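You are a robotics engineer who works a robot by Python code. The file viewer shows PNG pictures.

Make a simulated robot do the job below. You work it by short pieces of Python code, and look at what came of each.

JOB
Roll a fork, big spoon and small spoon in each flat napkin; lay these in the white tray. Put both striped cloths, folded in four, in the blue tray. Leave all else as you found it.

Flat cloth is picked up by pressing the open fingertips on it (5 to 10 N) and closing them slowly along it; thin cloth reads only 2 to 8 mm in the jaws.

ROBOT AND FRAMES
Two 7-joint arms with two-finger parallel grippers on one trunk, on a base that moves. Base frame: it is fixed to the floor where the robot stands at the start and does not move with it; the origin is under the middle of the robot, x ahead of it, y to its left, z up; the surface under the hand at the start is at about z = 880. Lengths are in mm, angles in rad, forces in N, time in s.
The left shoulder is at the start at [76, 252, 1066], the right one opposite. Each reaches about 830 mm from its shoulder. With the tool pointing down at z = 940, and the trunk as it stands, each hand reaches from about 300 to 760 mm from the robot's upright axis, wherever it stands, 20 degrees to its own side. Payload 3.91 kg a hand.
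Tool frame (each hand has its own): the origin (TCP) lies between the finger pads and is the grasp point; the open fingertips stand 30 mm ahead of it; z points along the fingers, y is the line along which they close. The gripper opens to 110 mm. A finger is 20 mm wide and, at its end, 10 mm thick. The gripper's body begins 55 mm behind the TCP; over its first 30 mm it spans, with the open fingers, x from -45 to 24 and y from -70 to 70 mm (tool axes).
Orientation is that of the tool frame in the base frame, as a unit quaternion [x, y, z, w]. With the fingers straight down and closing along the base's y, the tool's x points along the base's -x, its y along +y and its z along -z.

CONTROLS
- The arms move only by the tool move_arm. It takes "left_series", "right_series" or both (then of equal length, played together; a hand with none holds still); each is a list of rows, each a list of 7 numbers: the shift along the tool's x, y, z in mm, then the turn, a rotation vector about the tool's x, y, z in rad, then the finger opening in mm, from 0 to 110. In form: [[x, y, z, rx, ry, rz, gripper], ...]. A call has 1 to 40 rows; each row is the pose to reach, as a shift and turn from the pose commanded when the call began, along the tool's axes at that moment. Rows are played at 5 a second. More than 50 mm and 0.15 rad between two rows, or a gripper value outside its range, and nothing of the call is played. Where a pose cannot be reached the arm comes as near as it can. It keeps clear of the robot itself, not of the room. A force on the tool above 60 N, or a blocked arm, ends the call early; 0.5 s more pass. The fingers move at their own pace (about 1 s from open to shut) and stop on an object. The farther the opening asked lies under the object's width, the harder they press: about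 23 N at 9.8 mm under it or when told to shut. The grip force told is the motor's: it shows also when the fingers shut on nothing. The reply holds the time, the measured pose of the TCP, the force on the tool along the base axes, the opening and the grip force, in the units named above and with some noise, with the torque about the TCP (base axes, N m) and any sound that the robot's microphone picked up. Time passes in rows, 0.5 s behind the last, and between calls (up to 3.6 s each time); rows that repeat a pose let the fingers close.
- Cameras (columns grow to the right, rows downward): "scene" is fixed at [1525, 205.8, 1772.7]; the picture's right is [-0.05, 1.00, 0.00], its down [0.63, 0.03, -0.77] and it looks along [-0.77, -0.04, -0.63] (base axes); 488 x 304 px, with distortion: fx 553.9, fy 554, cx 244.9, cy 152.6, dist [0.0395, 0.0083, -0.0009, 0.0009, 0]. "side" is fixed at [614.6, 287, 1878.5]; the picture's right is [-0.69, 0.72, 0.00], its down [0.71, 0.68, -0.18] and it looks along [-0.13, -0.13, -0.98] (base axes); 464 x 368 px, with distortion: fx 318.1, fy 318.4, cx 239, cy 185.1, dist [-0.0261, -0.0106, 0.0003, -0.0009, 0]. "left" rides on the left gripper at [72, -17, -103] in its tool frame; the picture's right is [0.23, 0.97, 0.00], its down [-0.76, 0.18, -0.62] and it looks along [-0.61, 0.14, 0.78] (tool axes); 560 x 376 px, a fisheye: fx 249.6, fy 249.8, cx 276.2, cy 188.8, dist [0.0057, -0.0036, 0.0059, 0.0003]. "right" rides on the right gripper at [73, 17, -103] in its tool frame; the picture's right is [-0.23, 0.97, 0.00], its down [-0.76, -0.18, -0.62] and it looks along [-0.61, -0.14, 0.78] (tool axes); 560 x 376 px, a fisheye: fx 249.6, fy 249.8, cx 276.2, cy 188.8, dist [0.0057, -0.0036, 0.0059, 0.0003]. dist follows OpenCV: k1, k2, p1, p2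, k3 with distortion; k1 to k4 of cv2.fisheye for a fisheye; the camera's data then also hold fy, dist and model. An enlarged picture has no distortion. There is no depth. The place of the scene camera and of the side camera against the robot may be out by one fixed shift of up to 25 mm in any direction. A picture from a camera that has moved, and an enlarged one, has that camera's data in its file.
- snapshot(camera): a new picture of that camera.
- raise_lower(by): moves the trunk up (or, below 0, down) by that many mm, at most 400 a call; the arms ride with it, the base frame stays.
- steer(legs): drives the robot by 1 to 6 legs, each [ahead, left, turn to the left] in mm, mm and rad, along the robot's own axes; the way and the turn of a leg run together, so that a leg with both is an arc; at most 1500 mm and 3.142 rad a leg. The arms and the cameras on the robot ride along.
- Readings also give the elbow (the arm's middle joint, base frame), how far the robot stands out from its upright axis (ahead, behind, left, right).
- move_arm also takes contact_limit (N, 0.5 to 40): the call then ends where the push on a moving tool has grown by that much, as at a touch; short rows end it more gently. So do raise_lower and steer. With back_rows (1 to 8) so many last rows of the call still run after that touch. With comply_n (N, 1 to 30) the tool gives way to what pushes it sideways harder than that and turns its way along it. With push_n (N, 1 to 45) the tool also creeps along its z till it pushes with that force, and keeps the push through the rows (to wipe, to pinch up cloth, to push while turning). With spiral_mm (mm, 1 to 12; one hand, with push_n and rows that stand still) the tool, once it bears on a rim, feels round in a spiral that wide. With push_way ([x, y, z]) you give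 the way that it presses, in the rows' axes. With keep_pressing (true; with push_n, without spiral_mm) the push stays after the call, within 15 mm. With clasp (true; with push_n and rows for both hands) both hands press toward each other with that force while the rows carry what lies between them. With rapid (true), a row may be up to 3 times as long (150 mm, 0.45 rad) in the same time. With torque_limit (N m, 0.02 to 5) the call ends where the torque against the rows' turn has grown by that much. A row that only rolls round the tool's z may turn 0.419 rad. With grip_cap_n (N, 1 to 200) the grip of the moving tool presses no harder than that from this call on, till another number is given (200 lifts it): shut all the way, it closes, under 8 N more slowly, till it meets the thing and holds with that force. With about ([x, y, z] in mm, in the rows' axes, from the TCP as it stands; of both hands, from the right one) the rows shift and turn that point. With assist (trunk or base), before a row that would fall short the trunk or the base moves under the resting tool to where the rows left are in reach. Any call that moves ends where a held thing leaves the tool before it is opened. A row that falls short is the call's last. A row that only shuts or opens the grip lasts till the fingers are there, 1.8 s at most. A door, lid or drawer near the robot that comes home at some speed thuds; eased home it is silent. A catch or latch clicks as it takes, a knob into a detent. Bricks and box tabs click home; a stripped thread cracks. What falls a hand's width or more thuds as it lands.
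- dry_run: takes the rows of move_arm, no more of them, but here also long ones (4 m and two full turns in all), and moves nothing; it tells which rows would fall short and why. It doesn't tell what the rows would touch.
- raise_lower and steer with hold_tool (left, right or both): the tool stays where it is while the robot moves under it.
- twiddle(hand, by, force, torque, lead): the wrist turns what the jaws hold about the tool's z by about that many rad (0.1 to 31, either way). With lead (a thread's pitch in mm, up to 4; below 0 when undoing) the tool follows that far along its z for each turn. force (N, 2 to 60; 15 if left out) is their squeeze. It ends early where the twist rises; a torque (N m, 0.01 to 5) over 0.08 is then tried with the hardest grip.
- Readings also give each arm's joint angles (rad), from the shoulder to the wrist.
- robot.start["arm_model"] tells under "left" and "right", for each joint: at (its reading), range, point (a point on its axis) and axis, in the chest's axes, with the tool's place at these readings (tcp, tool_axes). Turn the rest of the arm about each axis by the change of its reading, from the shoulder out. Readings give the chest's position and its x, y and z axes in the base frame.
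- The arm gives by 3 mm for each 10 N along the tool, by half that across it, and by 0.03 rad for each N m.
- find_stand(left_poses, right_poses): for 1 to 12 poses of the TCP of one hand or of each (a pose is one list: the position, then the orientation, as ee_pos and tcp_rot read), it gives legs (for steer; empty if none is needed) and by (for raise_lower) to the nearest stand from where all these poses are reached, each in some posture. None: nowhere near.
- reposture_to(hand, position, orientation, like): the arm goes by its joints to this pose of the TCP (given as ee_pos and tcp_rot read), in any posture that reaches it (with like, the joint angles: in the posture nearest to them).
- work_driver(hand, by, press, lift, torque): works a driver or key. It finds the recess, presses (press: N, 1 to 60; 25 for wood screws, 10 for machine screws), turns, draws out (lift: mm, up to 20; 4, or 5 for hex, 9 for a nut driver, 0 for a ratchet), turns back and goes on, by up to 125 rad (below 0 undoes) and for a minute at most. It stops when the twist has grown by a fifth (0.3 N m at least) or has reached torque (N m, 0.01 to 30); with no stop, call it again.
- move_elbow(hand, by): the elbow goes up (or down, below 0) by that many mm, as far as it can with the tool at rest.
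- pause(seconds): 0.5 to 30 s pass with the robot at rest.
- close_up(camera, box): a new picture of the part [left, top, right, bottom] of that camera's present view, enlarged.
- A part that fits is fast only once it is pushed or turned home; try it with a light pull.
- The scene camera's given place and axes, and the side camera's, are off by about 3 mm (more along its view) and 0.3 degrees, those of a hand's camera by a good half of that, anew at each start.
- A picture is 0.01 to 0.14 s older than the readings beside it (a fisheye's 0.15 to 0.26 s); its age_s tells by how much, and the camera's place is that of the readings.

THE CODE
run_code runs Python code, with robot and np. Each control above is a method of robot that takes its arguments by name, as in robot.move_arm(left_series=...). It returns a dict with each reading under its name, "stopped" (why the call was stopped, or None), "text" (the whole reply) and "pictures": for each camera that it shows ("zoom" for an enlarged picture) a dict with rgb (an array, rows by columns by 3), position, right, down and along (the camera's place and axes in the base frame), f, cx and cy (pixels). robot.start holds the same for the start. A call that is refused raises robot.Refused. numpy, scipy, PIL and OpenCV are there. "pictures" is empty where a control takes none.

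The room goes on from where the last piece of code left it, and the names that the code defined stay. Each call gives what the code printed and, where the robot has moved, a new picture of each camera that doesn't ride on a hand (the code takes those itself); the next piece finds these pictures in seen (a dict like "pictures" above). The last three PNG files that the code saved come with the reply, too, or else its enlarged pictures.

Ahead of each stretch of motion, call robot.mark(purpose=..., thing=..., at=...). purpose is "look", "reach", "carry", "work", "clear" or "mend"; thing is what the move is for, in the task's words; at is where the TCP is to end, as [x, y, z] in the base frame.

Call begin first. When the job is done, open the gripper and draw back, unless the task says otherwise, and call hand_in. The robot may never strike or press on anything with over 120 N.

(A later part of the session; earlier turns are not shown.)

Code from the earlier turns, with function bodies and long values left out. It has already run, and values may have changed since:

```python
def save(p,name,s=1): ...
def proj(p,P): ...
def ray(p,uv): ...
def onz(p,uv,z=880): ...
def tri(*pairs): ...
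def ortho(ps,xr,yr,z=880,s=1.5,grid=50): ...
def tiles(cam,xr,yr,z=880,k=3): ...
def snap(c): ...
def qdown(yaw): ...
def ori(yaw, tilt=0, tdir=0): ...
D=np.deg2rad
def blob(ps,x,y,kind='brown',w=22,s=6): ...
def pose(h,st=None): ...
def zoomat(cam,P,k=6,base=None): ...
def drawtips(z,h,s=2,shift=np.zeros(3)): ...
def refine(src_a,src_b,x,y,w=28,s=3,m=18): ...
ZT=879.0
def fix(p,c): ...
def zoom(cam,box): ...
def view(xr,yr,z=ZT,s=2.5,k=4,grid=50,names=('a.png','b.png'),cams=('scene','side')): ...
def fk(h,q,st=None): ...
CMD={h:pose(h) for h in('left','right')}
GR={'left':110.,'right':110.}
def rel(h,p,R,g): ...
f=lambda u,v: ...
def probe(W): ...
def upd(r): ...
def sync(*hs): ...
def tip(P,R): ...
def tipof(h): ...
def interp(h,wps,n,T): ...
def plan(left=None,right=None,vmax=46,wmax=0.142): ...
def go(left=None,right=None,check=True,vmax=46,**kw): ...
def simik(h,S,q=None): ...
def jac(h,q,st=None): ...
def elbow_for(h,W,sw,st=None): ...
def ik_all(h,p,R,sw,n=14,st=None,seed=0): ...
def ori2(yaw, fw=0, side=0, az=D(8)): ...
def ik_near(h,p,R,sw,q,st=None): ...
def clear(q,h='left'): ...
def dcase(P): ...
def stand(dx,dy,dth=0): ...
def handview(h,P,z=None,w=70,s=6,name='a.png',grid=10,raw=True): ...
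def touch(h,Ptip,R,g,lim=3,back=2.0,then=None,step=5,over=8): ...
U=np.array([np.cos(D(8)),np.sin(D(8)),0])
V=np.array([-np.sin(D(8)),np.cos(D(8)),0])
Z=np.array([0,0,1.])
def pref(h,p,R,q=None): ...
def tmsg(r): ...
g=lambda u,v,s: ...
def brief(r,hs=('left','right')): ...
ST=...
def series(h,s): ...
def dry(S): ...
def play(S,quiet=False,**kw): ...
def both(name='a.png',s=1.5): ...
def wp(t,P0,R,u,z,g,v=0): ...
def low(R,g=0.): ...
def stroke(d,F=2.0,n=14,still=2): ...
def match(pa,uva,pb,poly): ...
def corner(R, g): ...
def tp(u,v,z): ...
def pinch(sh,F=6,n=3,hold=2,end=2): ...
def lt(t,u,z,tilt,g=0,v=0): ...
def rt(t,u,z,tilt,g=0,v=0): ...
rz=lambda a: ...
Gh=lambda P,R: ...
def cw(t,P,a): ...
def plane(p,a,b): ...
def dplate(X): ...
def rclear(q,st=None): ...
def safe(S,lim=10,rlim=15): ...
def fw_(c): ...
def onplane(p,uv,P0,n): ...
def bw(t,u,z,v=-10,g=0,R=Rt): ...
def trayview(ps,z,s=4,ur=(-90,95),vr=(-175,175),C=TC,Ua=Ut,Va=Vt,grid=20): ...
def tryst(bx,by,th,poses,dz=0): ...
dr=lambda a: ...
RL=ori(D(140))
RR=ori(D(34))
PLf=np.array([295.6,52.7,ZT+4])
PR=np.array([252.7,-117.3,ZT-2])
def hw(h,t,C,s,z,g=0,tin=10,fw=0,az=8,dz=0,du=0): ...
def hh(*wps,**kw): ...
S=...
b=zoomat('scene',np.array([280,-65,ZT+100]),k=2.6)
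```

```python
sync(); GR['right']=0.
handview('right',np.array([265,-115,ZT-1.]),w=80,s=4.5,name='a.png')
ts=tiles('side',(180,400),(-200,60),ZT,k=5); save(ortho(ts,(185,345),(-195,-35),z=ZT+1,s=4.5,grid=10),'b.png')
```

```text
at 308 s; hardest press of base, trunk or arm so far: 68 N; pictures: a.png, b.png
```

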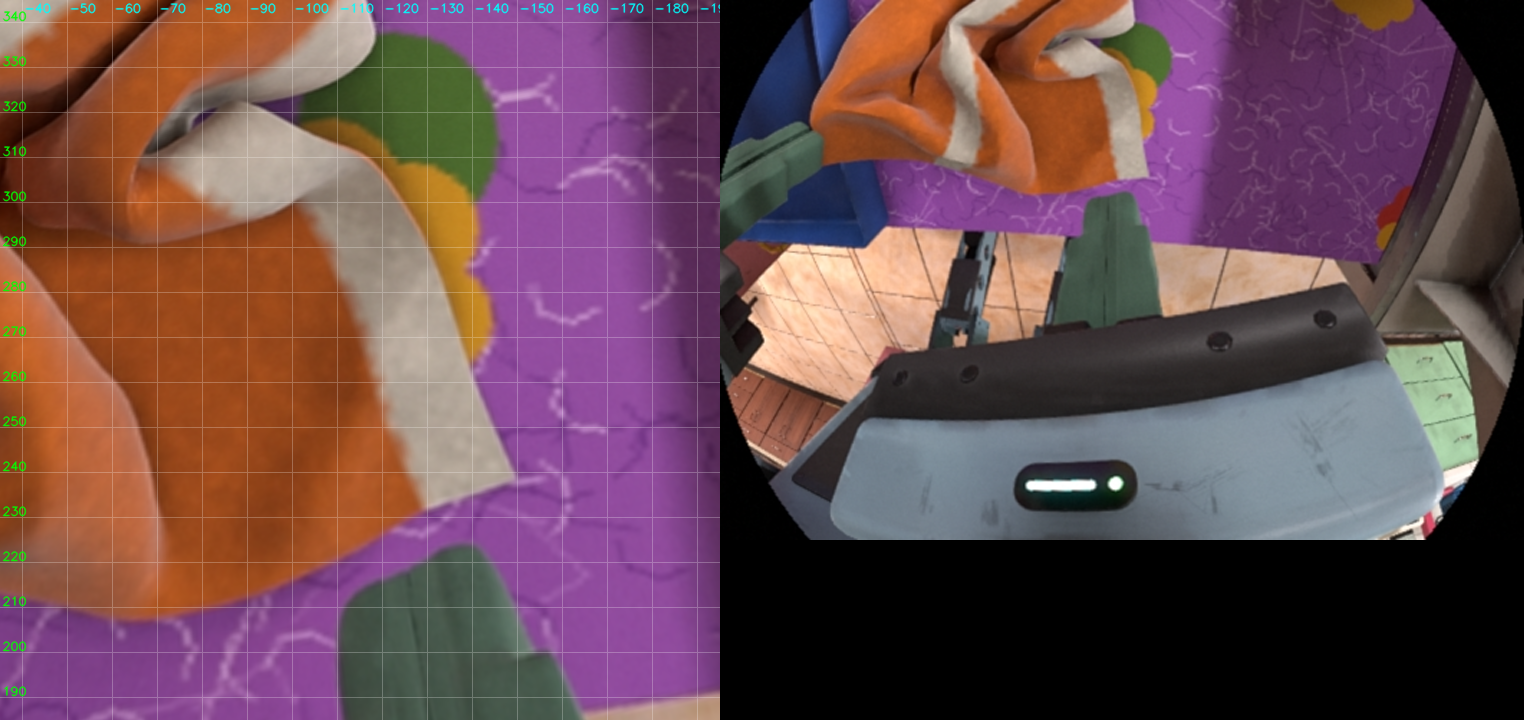

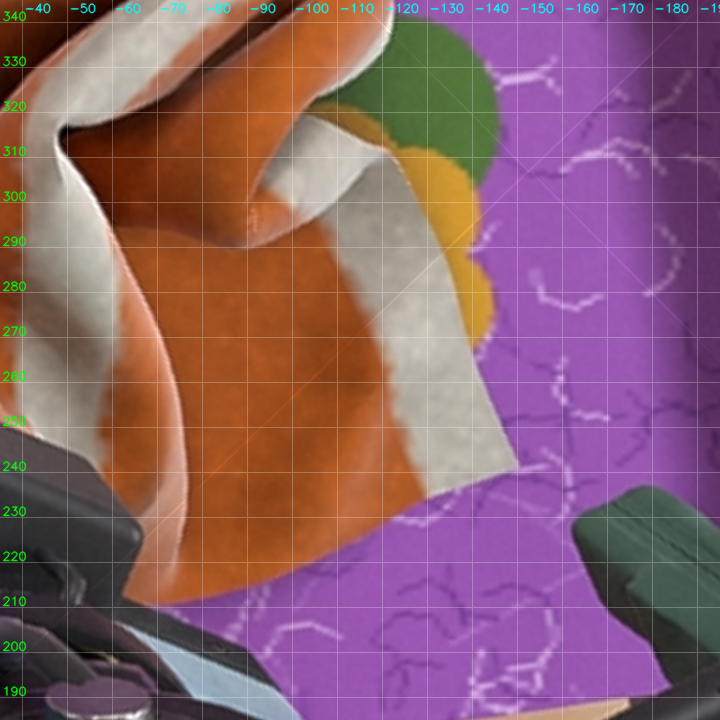

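```python
RR=ori(D(22)); PR=np.array([238,-150,ZT-1.])+dr(112)*33+dr(22)*12
pl_,Rl_=CMD['left']
S=plan(left=[(6,pl_-Z*30,Rl_,0)],right=[(4,tip(PR+Z*22,RR),RR,46),(6,tip(PR+Z*4,RR),RR,46)]); safe(S)
robot.mark(purpose='mend',thing='orange striped cloth',at=[float(x) for x in S['right'][-1][0]])
play(S,quiet=True)
pinch({'right':dr(112)*12},F=9,n=6,hold=2,end=2)
b=zoomat('scene',np.array([260,-90,ZT+30]),k=4.5); save(b['rgb'],'c.png',1.8); both('a.png')
```

```text
plate clearance 99 end q [ 2.31  0.64 -2.18  2.23 -1.61  1.09  1.21]
case clearance 182
t 312.2 stopped: None
right [232.3, -104.4, 908.8] F [1.2, -0.7, 7.9] grip 8.6 22.9 elbow [219.0, -377.8, 1241.2] q [2.3, 0.61, -2.17, 2.24, -1.62, 1.09, 1.25]
   MSG ['left_mean force', 'right_mean force', 'hardest press of base, trunk or arm so far', 'stops so far']
right tip [ 232.4 -104.3  878.8]
at 312 s; hardest press of base, trunk or arm so far: 68 N; pictures: scene, side, c.png, a.png
```

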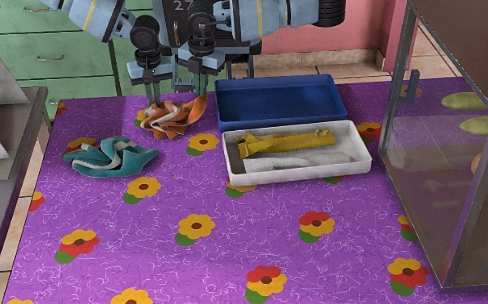

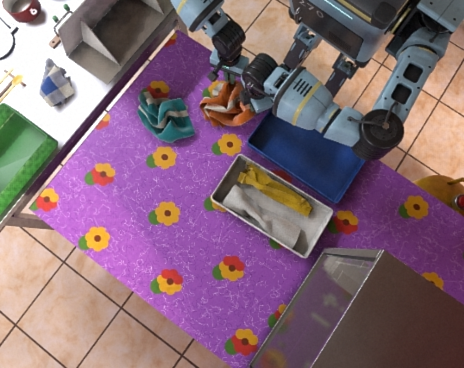

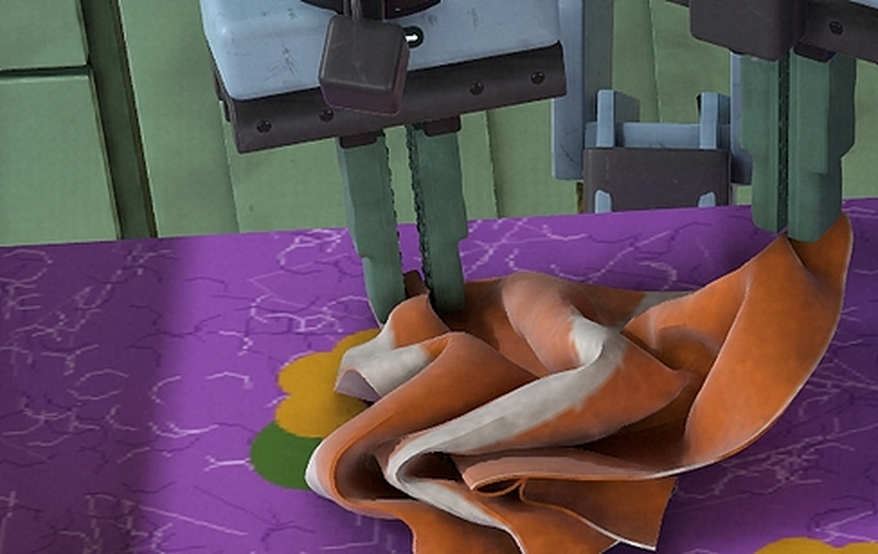

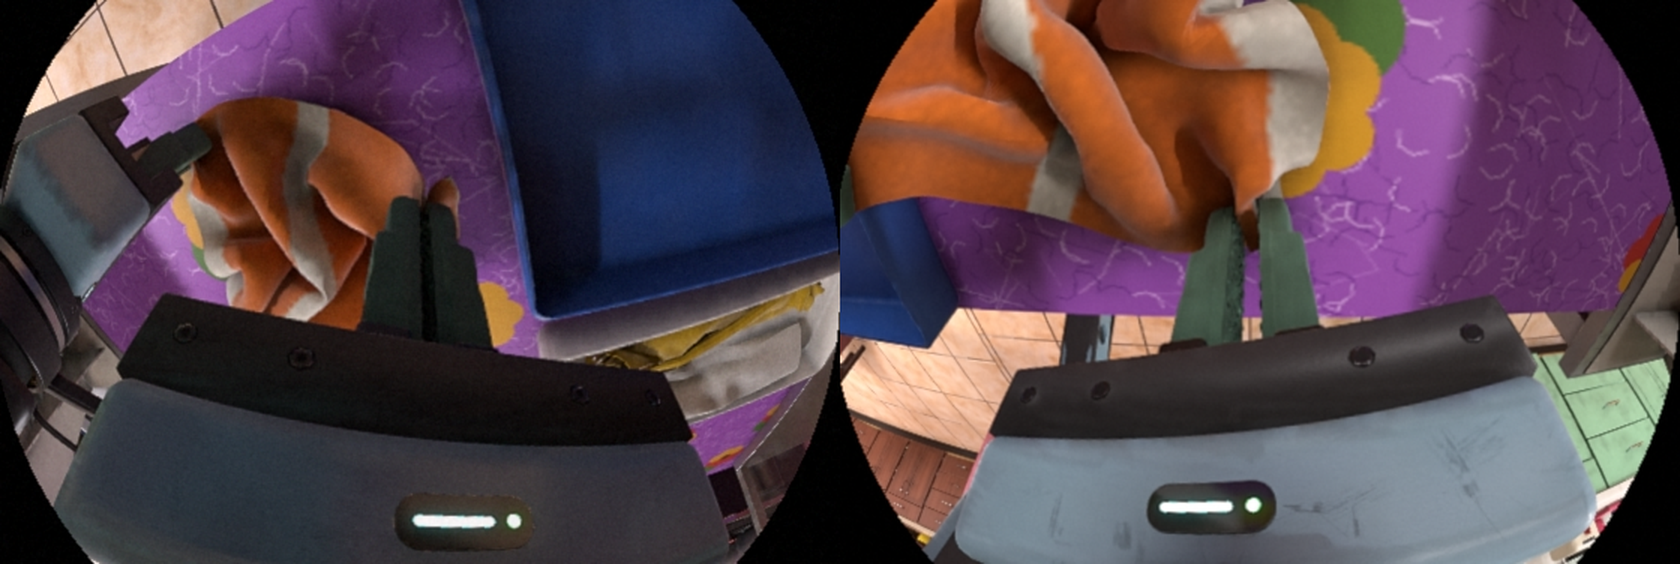

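```python
S=plan(left=[(2,CMD['left'][0]+Z*4,CMD['left'][1],0),hw('left',11,(265,-65),174,180,tin=12)],right=[(2,CMD['right'][0]+Z*25,RR,0),hw('right',11,(265,-65),174,180,tin=12)])
safe(S)
robot.mark(purpose='work',thing='orange striped cloth',at=[float(x) for x in S['left'][-1][0]])
play(S)
b=zoomat('scene',np.array([280,-65,ZT+100]),k=2.6); save(b['rgb'],'c.png',1.8); both('a.png')
```

```text
plate clearance 103 end q [ 2.6   0.94 -1.97  2.1  -1.09  1.32  0.99]
case clearance 182
t 314.9 stopped: None
left [251.7, 27.3, 1092.9] F [-0.8, -0.6, 0.2] grip 2.2 7.9 elbow [202.9, 369.0, 1242.9] q [2.19, 0.31, -1.47, 1.88, 1.8, -1.46, 1.67]
right [277.8, -156.8, 1082.8] F [0.4, 0.1, -0.3] grip 3.1 10.9 elbow [134.1, -465.0, 1285.9] q [2.58, 0.93, -1.97, 2.11, -1.11, 1.31, 1.0]
   MSG ['hardest press of base, trunk or arm so far', 'stops so far']
at 315 s; hardest press of base, trunk or arm so far: 68 N; pictures: scene, side, c.png, a.png
```

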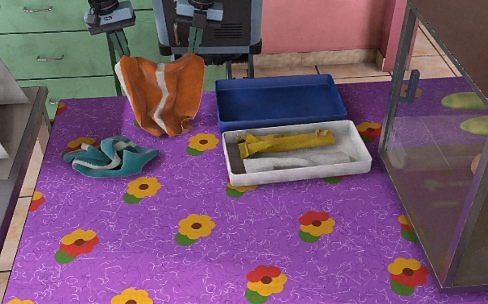

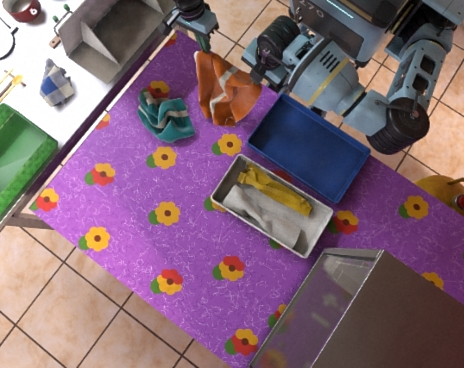

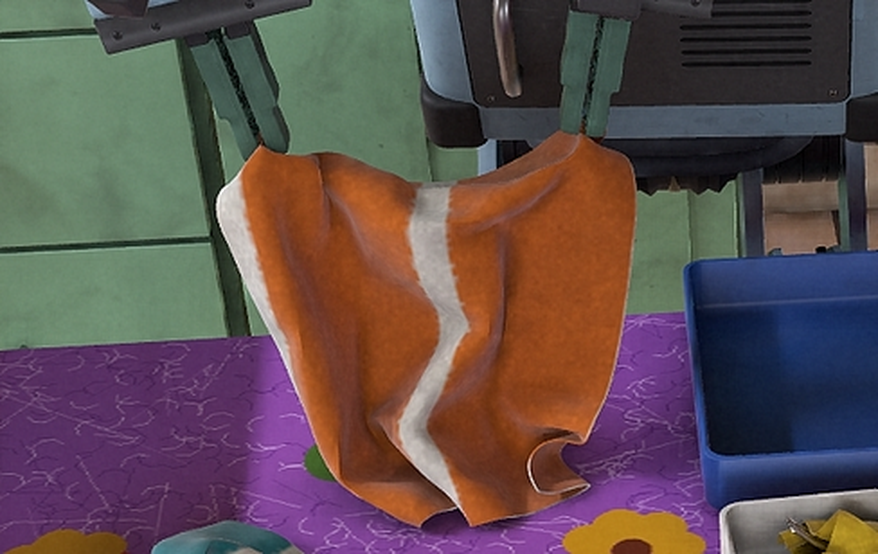

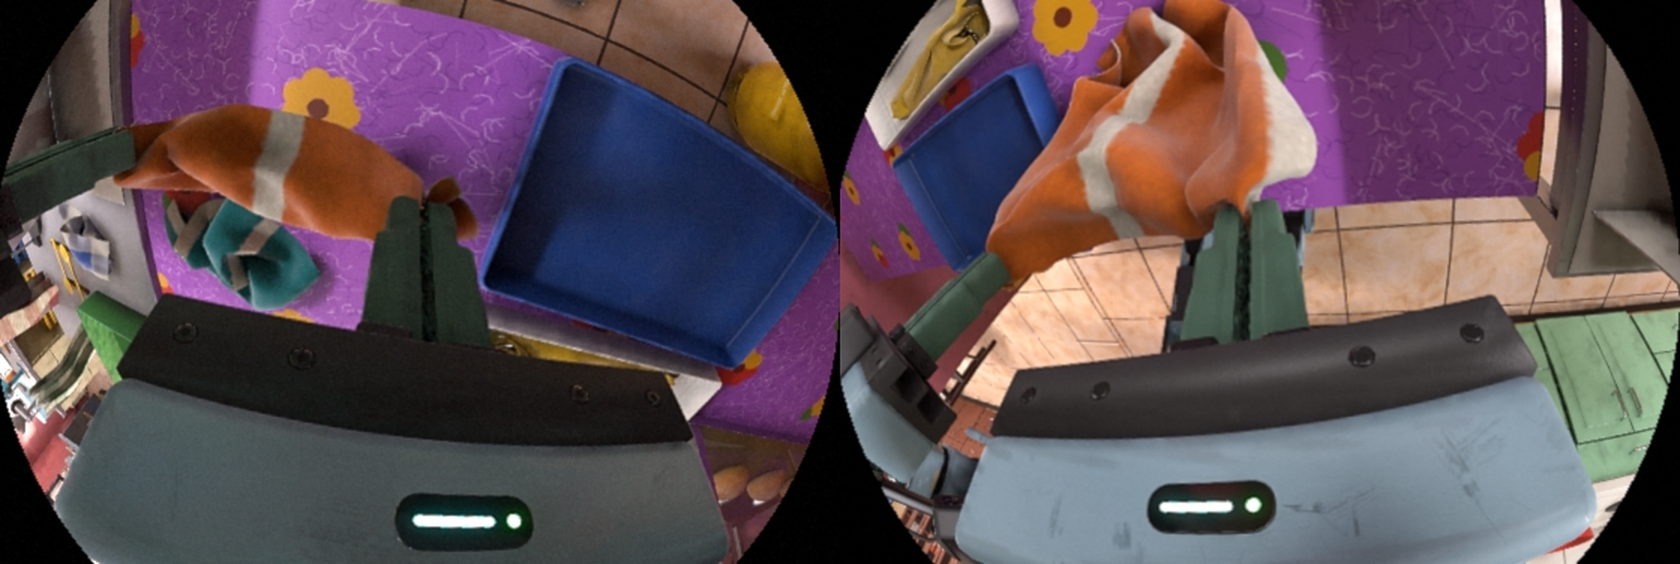

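```python
S=hh((8,(255,-95),188,305),tin=9); safe(S)
play(S)
Pm=np.array([255,-95,ZT+150])
b=zoomat('scene',Pm,k=2.0); save(b['rgb'],'c.png',1.8); both('a.png'); b2=zoomat('side',Pm,k=2.5); save(b2['rgb'],'b.png',1.8)
```

```text
plate clearance 105 end q [ 2.8   0.94 -1.86  1.93 -0.9   1.64  0.92]
case clearance 186
t 317.2 stopped: None
left [240.5, 3.2, 1217.9] F [-0.8, -0.7, 0.5] grip 2.2 8.0 elbow [191.2, 323.2, 1310.0] q [2.39, 0.17, -1.32, 1.63, 2.0, -1.68, 1.64]
right [268.3, -192.7, 1208.3] F [0.2, 0.1, -0.3] grip 3.1 10.9 elbow [114.0, -472.2, 1304.1] q [2.67, 0.96, -1.71, 1.94, -0.95, 1.69, 0.97]
   MSG ['hardest press of base, trunk or arm so far', 'stops so far']
at 318 s; hardest press of base, trunk or arm so far: 68 N; pictures: scene, side, c.png, a.png, b.png
```

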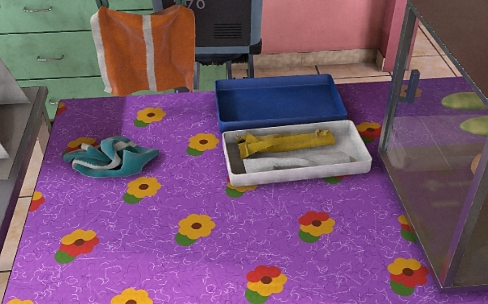

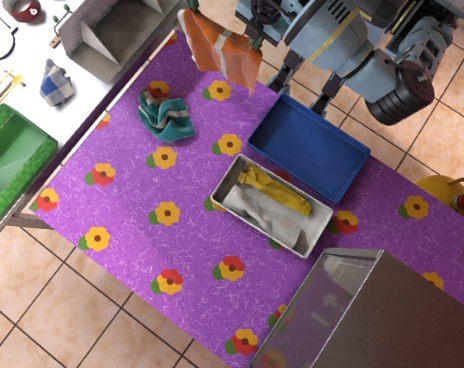

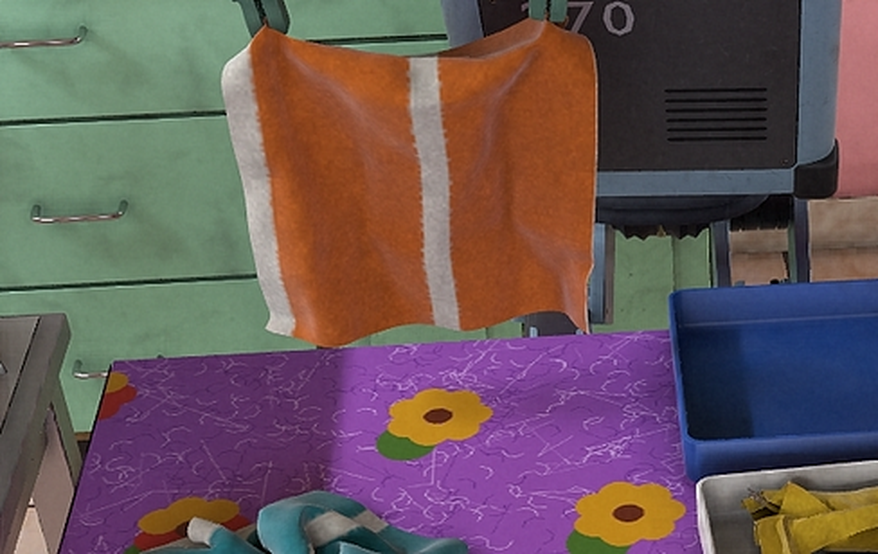

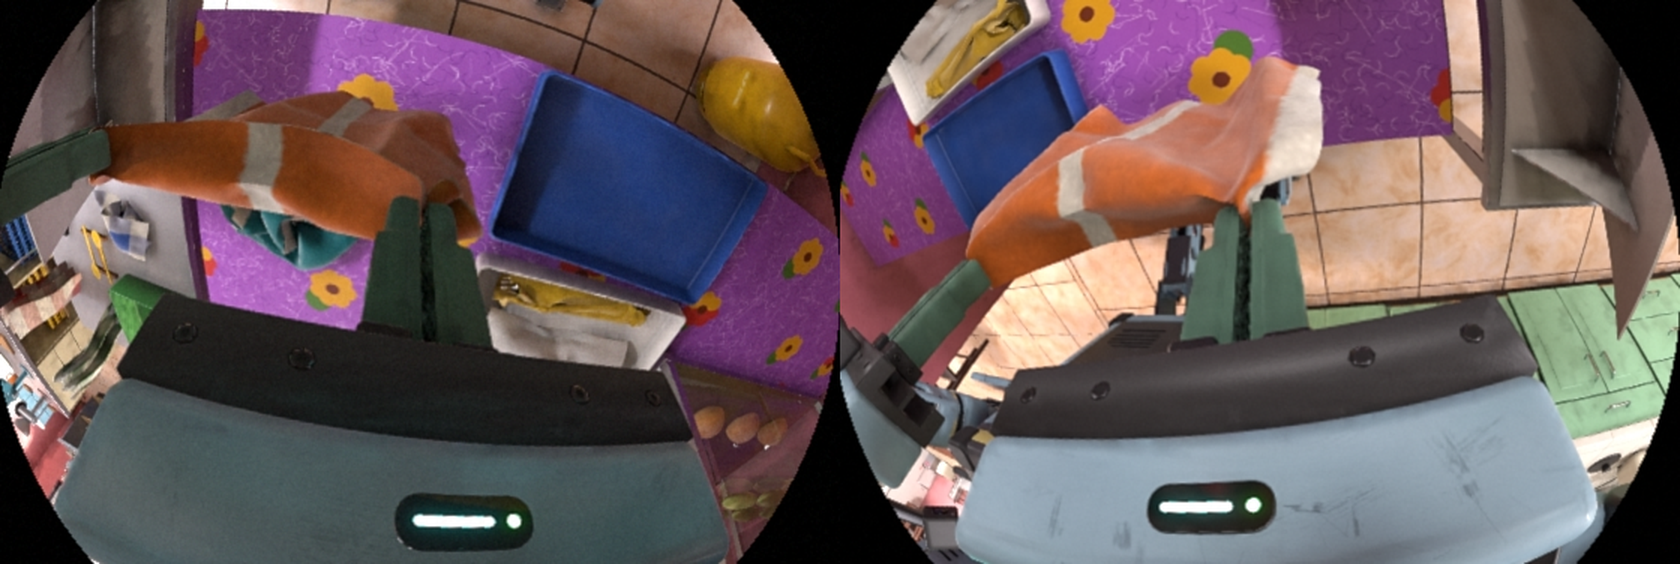

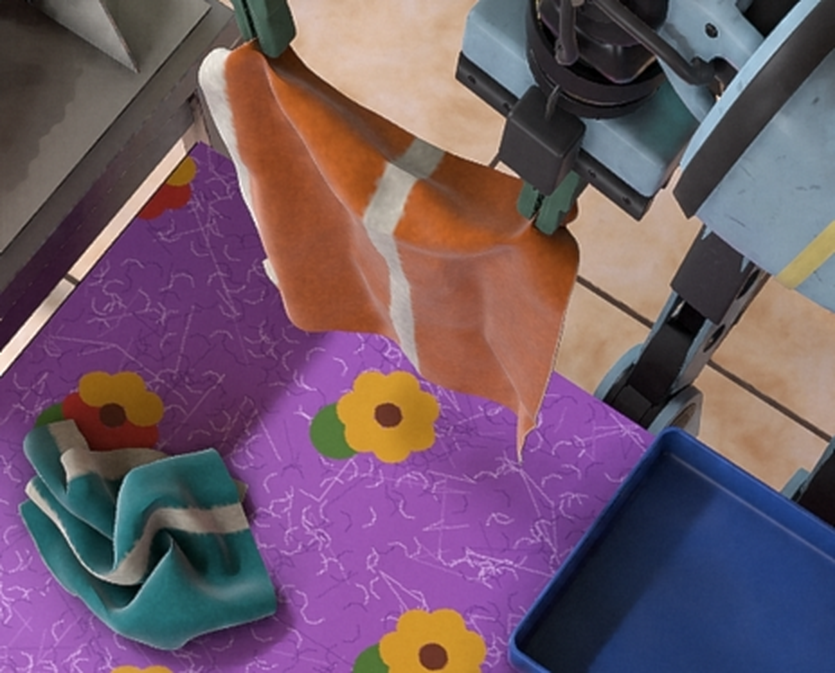

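```python
print(tri((b,g(588,333,1.8)),(b2,g(520,460,1.8))))
print(tri((b,g(266,330,1.8)),(b2,g(264,260,1.8))))
print(tri((b,g(448,329,1.8)),(b2,g(411,366,1.8))))
print(tipof('left'),tipof('right'))
```

```text
(array([265.63669609,  10.93302573, 945.41346589]), [array([0.3, 0.1]), array([-0.2, -0.2])])
(array([ 283.81660096, -225.83521151,  952.98052825]), [array([0.7, 0.3]), array([-0.5, -0.6])])
(array([268.07883248, -93.67776936, 947.61978107]), [array([0.3, 0.1]), array([-0.2, -0.2])])
[ 241.12517203   -1.55515096 1188.28585306] [ 267.7332937  -188.06040743 1178.66635316]
at 318 s; hardest press of base, trunk or arm so far: 68 N; pictures: none, as the robot has not moved
```

```python
C0=np.array([183.,-105.]); cu=lambda u,v=0:C0+U[:2]*u+V[:2]*v
S=hh((5,cu(-12),190,262),(8,cu(10),190,222),(12,cu(95),190,168),(17,cu(215),190,112),tin=9); safe(S)
robot.mark(purpose='work',thing='orange striped cloth',at=[float(x) for x in S['left'][-1][0]])
play(S)
Pm=np.array([300,-90,ZT+30])
o=view((160,460),(-280,90),z=ZT+2,s=2.5,k=4,grid=50); both('c.png')
```

```text
plate clearance 70 end q [ 2.27  0.76 -1.89  1.61 -1.24  1.35  0.71]
case clearance 193
t 325.9 stopped: None
left [381.0, 23.5, 1024.6] F [-1.1, -0.9, 0.4] grip 2.2 8.3 elbow [220.9, 320.2, 1202.1] q [2.07, 0.16, -1.58, 1.36, 1.71, -1.44, 1.27]
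right [408.9, -173.4, 1014.3] F [-0.5, 0.0, 0.1] grip 3.1 10.8 elbow [195.9, -420.9, 1226.0] q [2.22, 0.77, -1.83, 1.61, -1.28, 1.37, 0.73]
   MSG ['hardest press of base, trunk or arm so far', 'stops so far']
at 326 s; hardest press of base, trunk or arm so far: 68 N; pictures: scene, side, a.png, b.png, c.png
```

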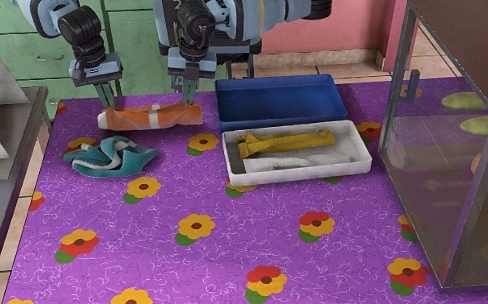

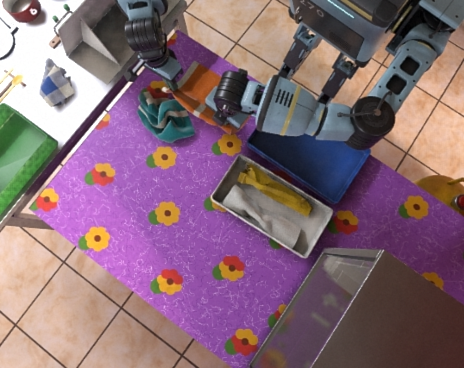

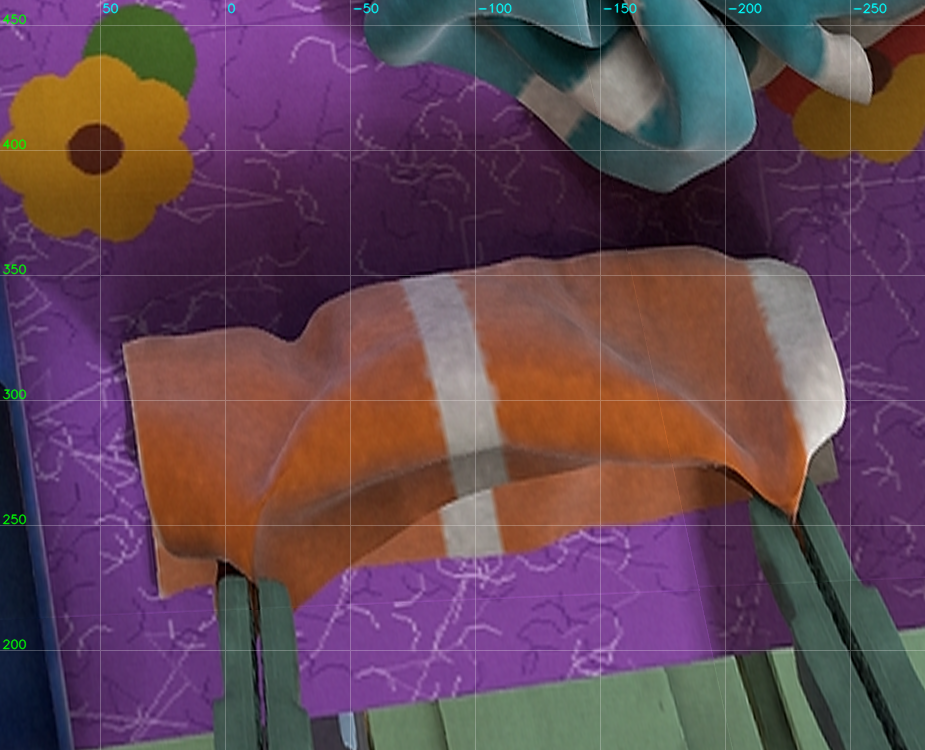

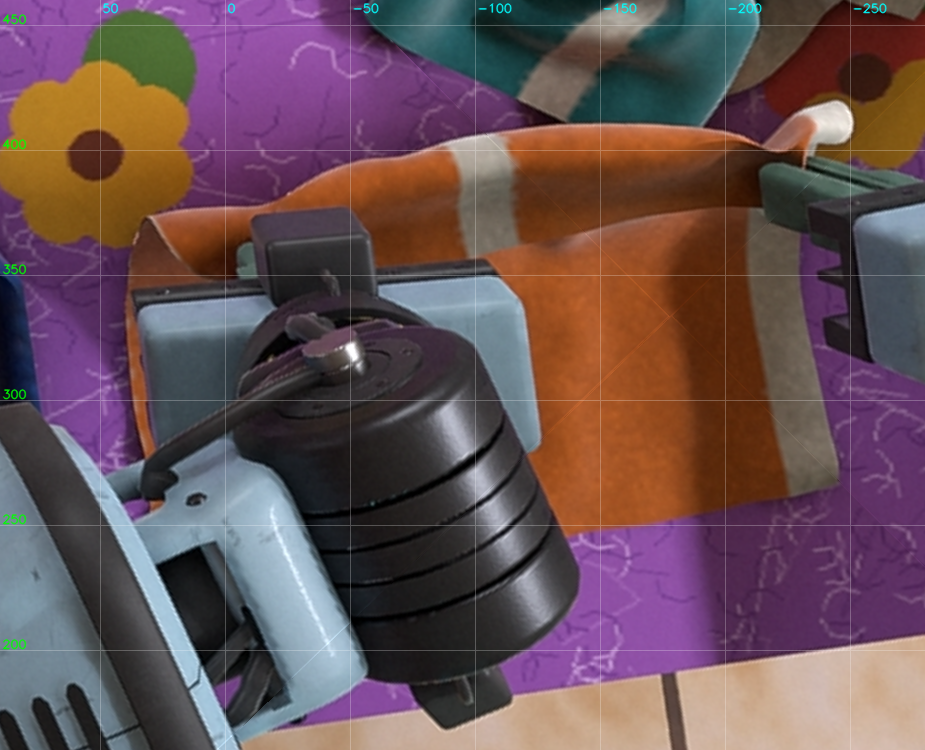

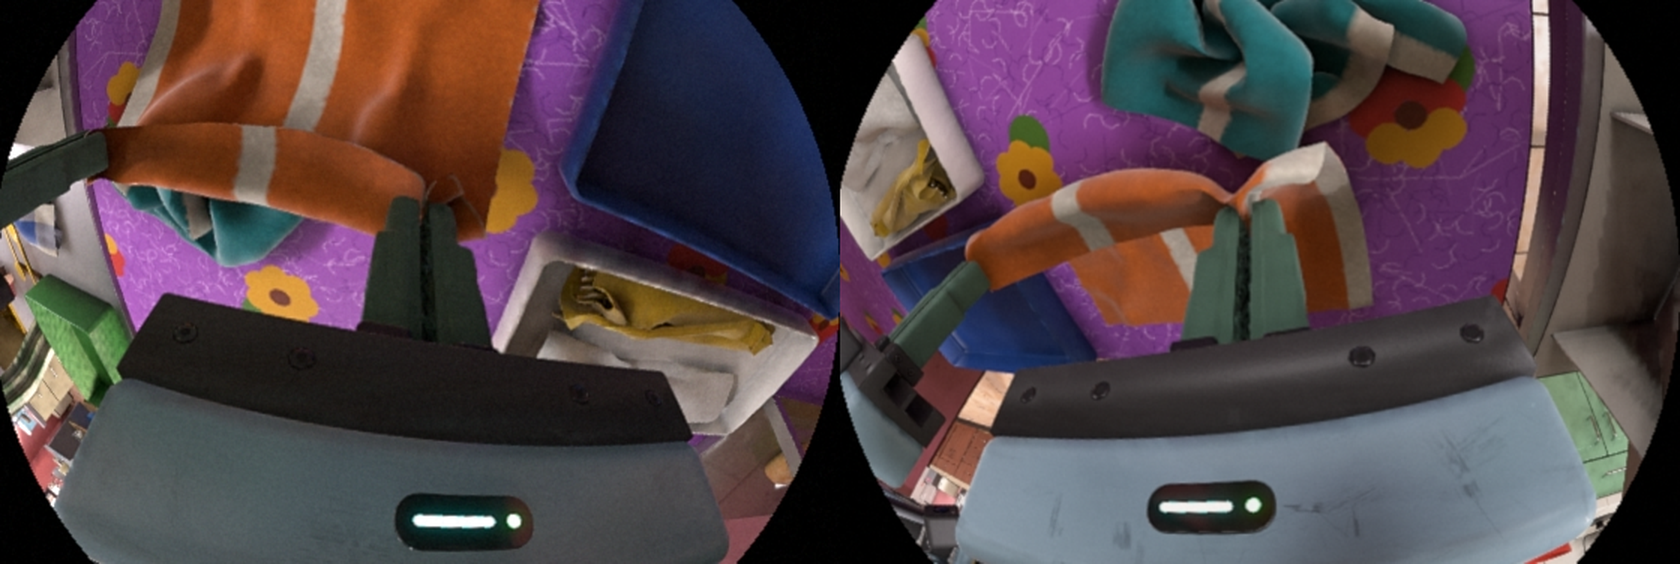

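```python
Cf=np.array([253.,-99.]); cf=lambda u,v=0:Cf+dr(9.6)[:2]*u+dr(99.6)[:2]*v
S=hh((2,cf(118),190,114),(5,cf(72),191,100),(8,cf(33),192,68),(11,cf(8),193,32),(13,cf(1),193,14),tin=8,az=9.6); safe(S)
robot.mark(purpose='work',thing='orange striped cloth',at=[float(x) for x in S['left'][-1][0]])
play(S)
o=view((160,460),(-280,90),z=ZT+4,s=2.5,k=4,grid=50); both('c.png')
```

```text
plate clearance 5 end q [ 2.14  1.05 -1.97  2.17 -1.57  1.19  1.  ]
Traceback (most recent call last):
  File "code142", line 2, in <module>
    S=hh((2,cf(118),190,114),(5,cf(72),191,100),(8,cf(33),192,68),(11,cf(8),193,32),(13,cf(1),193,14),tin=8,az=9.6); safe(S)
                                                                                                                     ~~~~^^^
  File "code100", line 15, in safe
    print('plate clearance',min(cs),'end q',out[-1][0].round(2)); assert min(cs)>rlim
                                                                         ^^^^^^^^^^^^
AssertionError
at 326 s; hardest press of base, trunk or arm so far: 68 N; pictures: none, as the robot has not moved
```

```python
def hh2(wps,tl=8,tr=0,**kw):
    return plan(left=[hw('left',*w,tin=tl,**kw) for w in wps],right=[hw('right',*w,tin=tr,**kw) for w in wps])
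W=[(2,cf(118),190,114),(5,cf(72),191,100),(8,cf(33),192,68),(11,cf(8),193,32),(13,cf(1),193,14)]
for tr_ in(2,-2,-5):
    S=hh2(W,tl=8-min(tr_,0),tr=tr_,az=9.6); out=simik('right',S['right']); print(tr_,[round(rclear(q)) for q,e,err in out][::2],out[-1][1].round(),dry(S)[:50])
```

```text
2 [71, 72, 61, 48, 36, 25, 18] [ 154. -473. 1199.] every row is in reach
-2 [76, 82, 71, 58, 46, 35, 27] [ 165. -462. 1205.] every row is in reach
-5 [80, 90, 78, 66, 53, 42, 34] [ 174. -452. 1209.] every row is in reach
at 326 s; hardest press of base, trunk or arm so far: 68 N; pictures: scene, side
```

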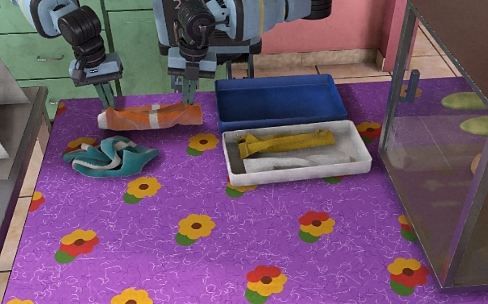

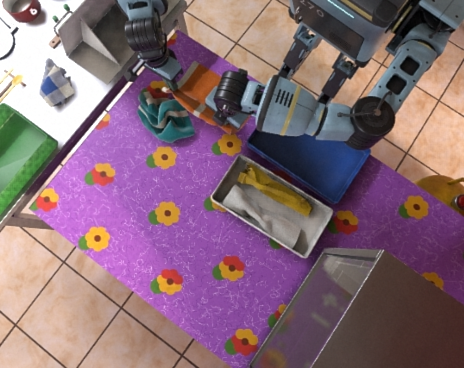

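```python
S=hh2(W,tl=9,tr=-3,az=9.6); safe(S)
robot.mark(purpose='work',thing='orange striped cloth',at=[float(x) for x in S['left'][-1][0]])
play(S); print(rclear(np.array(ST['right_joint angles'])))
o=view((160,460),(-280,90),z=ZT+4,s=2.5,k=4,grid=50); both('c.png')
```

```text
plate clearance 30 end q [ 2.19  0.91 -2.03  2.18 -1.65  1.31  1.16]
case clearance 189
t 329.0 stopped: None
left [236.3, 1.5, 926.9] F [-0.7, -0.6, 0.6] grip 2.2 8.3 elbow [219.9, 335.2, 1164.0] q [1.97, 0.2, -1.74, 1.9, 1.47, -1.26, 1.81]
right [269.5, -192.0, 917.8] F [0.0, -0.2, 0.5] grip 3.1 11.6 elbow [168.8, -457.9, 1204.8] q [2.19, 0.91, -2.04, 2.19, -1.66, 1.3, 1.17]
   MSG ['hardest press of base, trunk or arm so far', 'stops so far']
28.80801719034018
at 329 s; hardest press of base, trunk or arm so far: 68 N; pictures: scene, side, a.png, b.png, c.png
```

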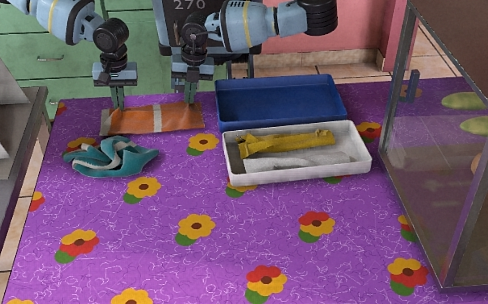

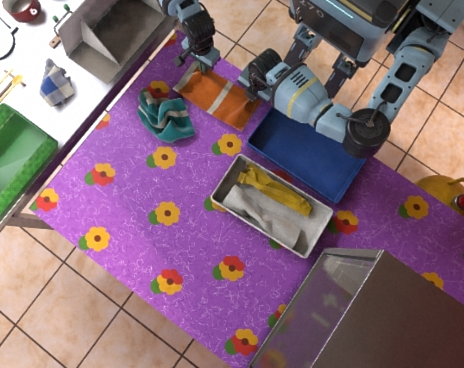

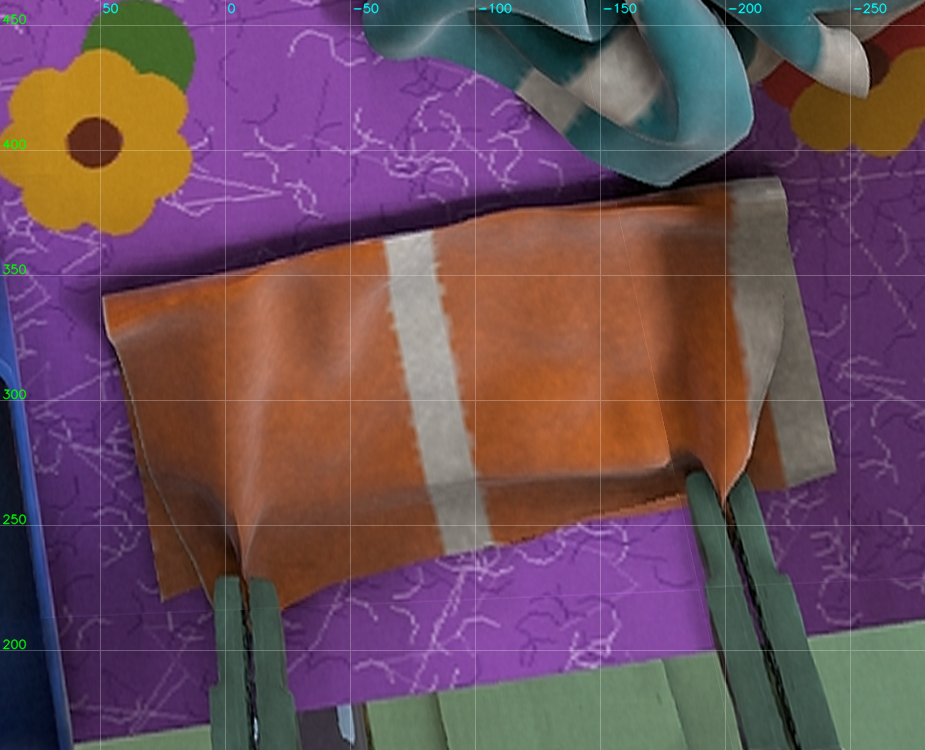

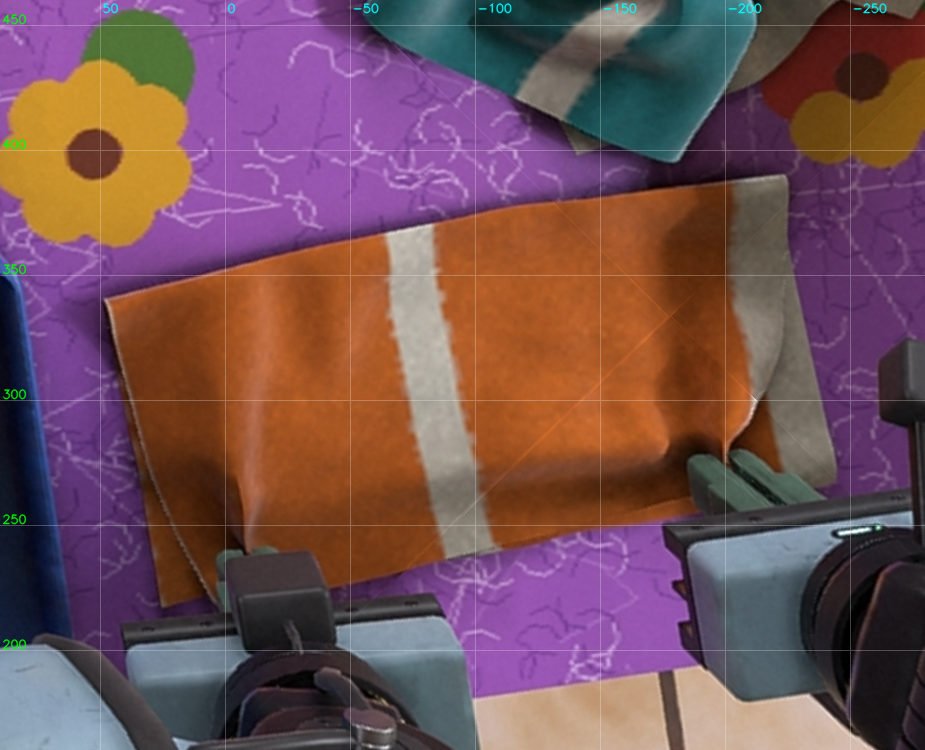

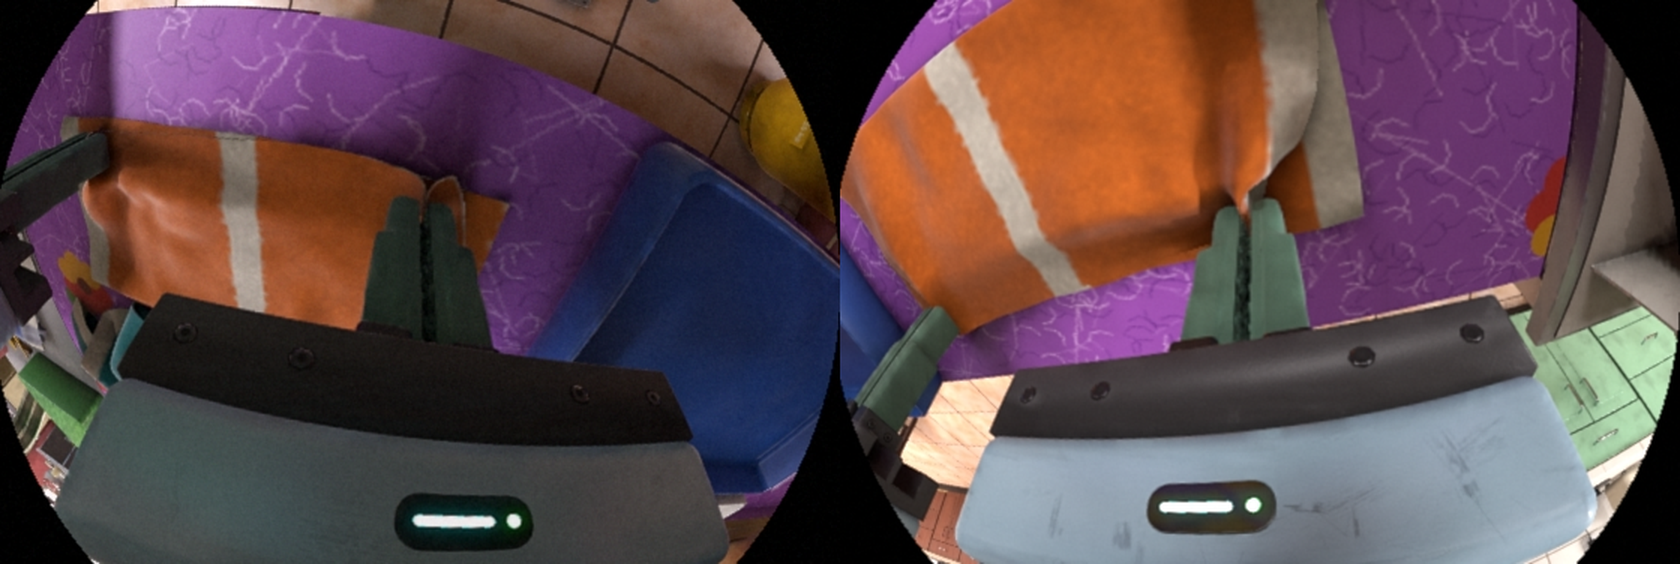

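```python
RM=ori(D(189.6)); M0=np.array([244,-109.5,ZT])+dr(9.6)*50+[0,4,4]
S=plan(left=[hw('left',1,cf(1),193,14,g=14,tin=9,az=9.6),hw('left',3,cf(1),196,16,g=34,tin=9,az=9.6),hw('left',5,cf(1),196,42,g=40,tin=7,az=9.6),(12,tip(M0+Z*50,RM),RM,76)],
       right=[hw('right',1,cf(1),193,15,g=16,tin=-3,az=9.6),hw('right',3,cf(1),200,19,g=40,tin=-3,az=9.6),hw('right',5,cf(1),205,50,g=44,tin=-3,az=9.6),(8,np.array([320,-245,1010.]),ori(D(9)),44),(12,np.array([390,-265,1040.]),ori(D(9)),44)])
safe(S); print(min(np.linalg.norm(a[0]-b[0]) for a,b in zip(S['left'],S['right'])))
robot.mark(purpose='reach',thing='orange striped cloth',at=[float(x) for x in tip(M0,RM)])
play(S)
o=view((160,460),(-280,90),z=ZT+4,s=2.5,k=4,grid=50); both('c.png')
```

```text
plate clearance 31 end q [ 2.36  0.94 -1.92  1.71 -1.35  1.51  0.64]
case clearance 189
196.17858945858967
t 331.9 stopped: None
left [293.4, -97.3, 963.6] F [-0.9, -0.8, 0.3] grip 75.6 0.1 elbow [216.8, 201.0, 1182.0] q [2.03, -0.21, -1.68, 1.29, 1.65, -1.47, 1.59]
right [389.2, -264.3, 1036.5] F [0.0, -0.1, -0.4] grip 44.3 0.1 elbow [155.0, -464.1, 1240.1] q [2.35, 0.94, -1.91, 1.71, -1.36, 1.51, 0.64]
   MSG ['hardest press of base, trunk or arm so far', 'stops so far']
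at 332 s; hardest press of base, trunk or arm so far: 68 N; pictures: scene, side, a.png, b.png, c.png
```

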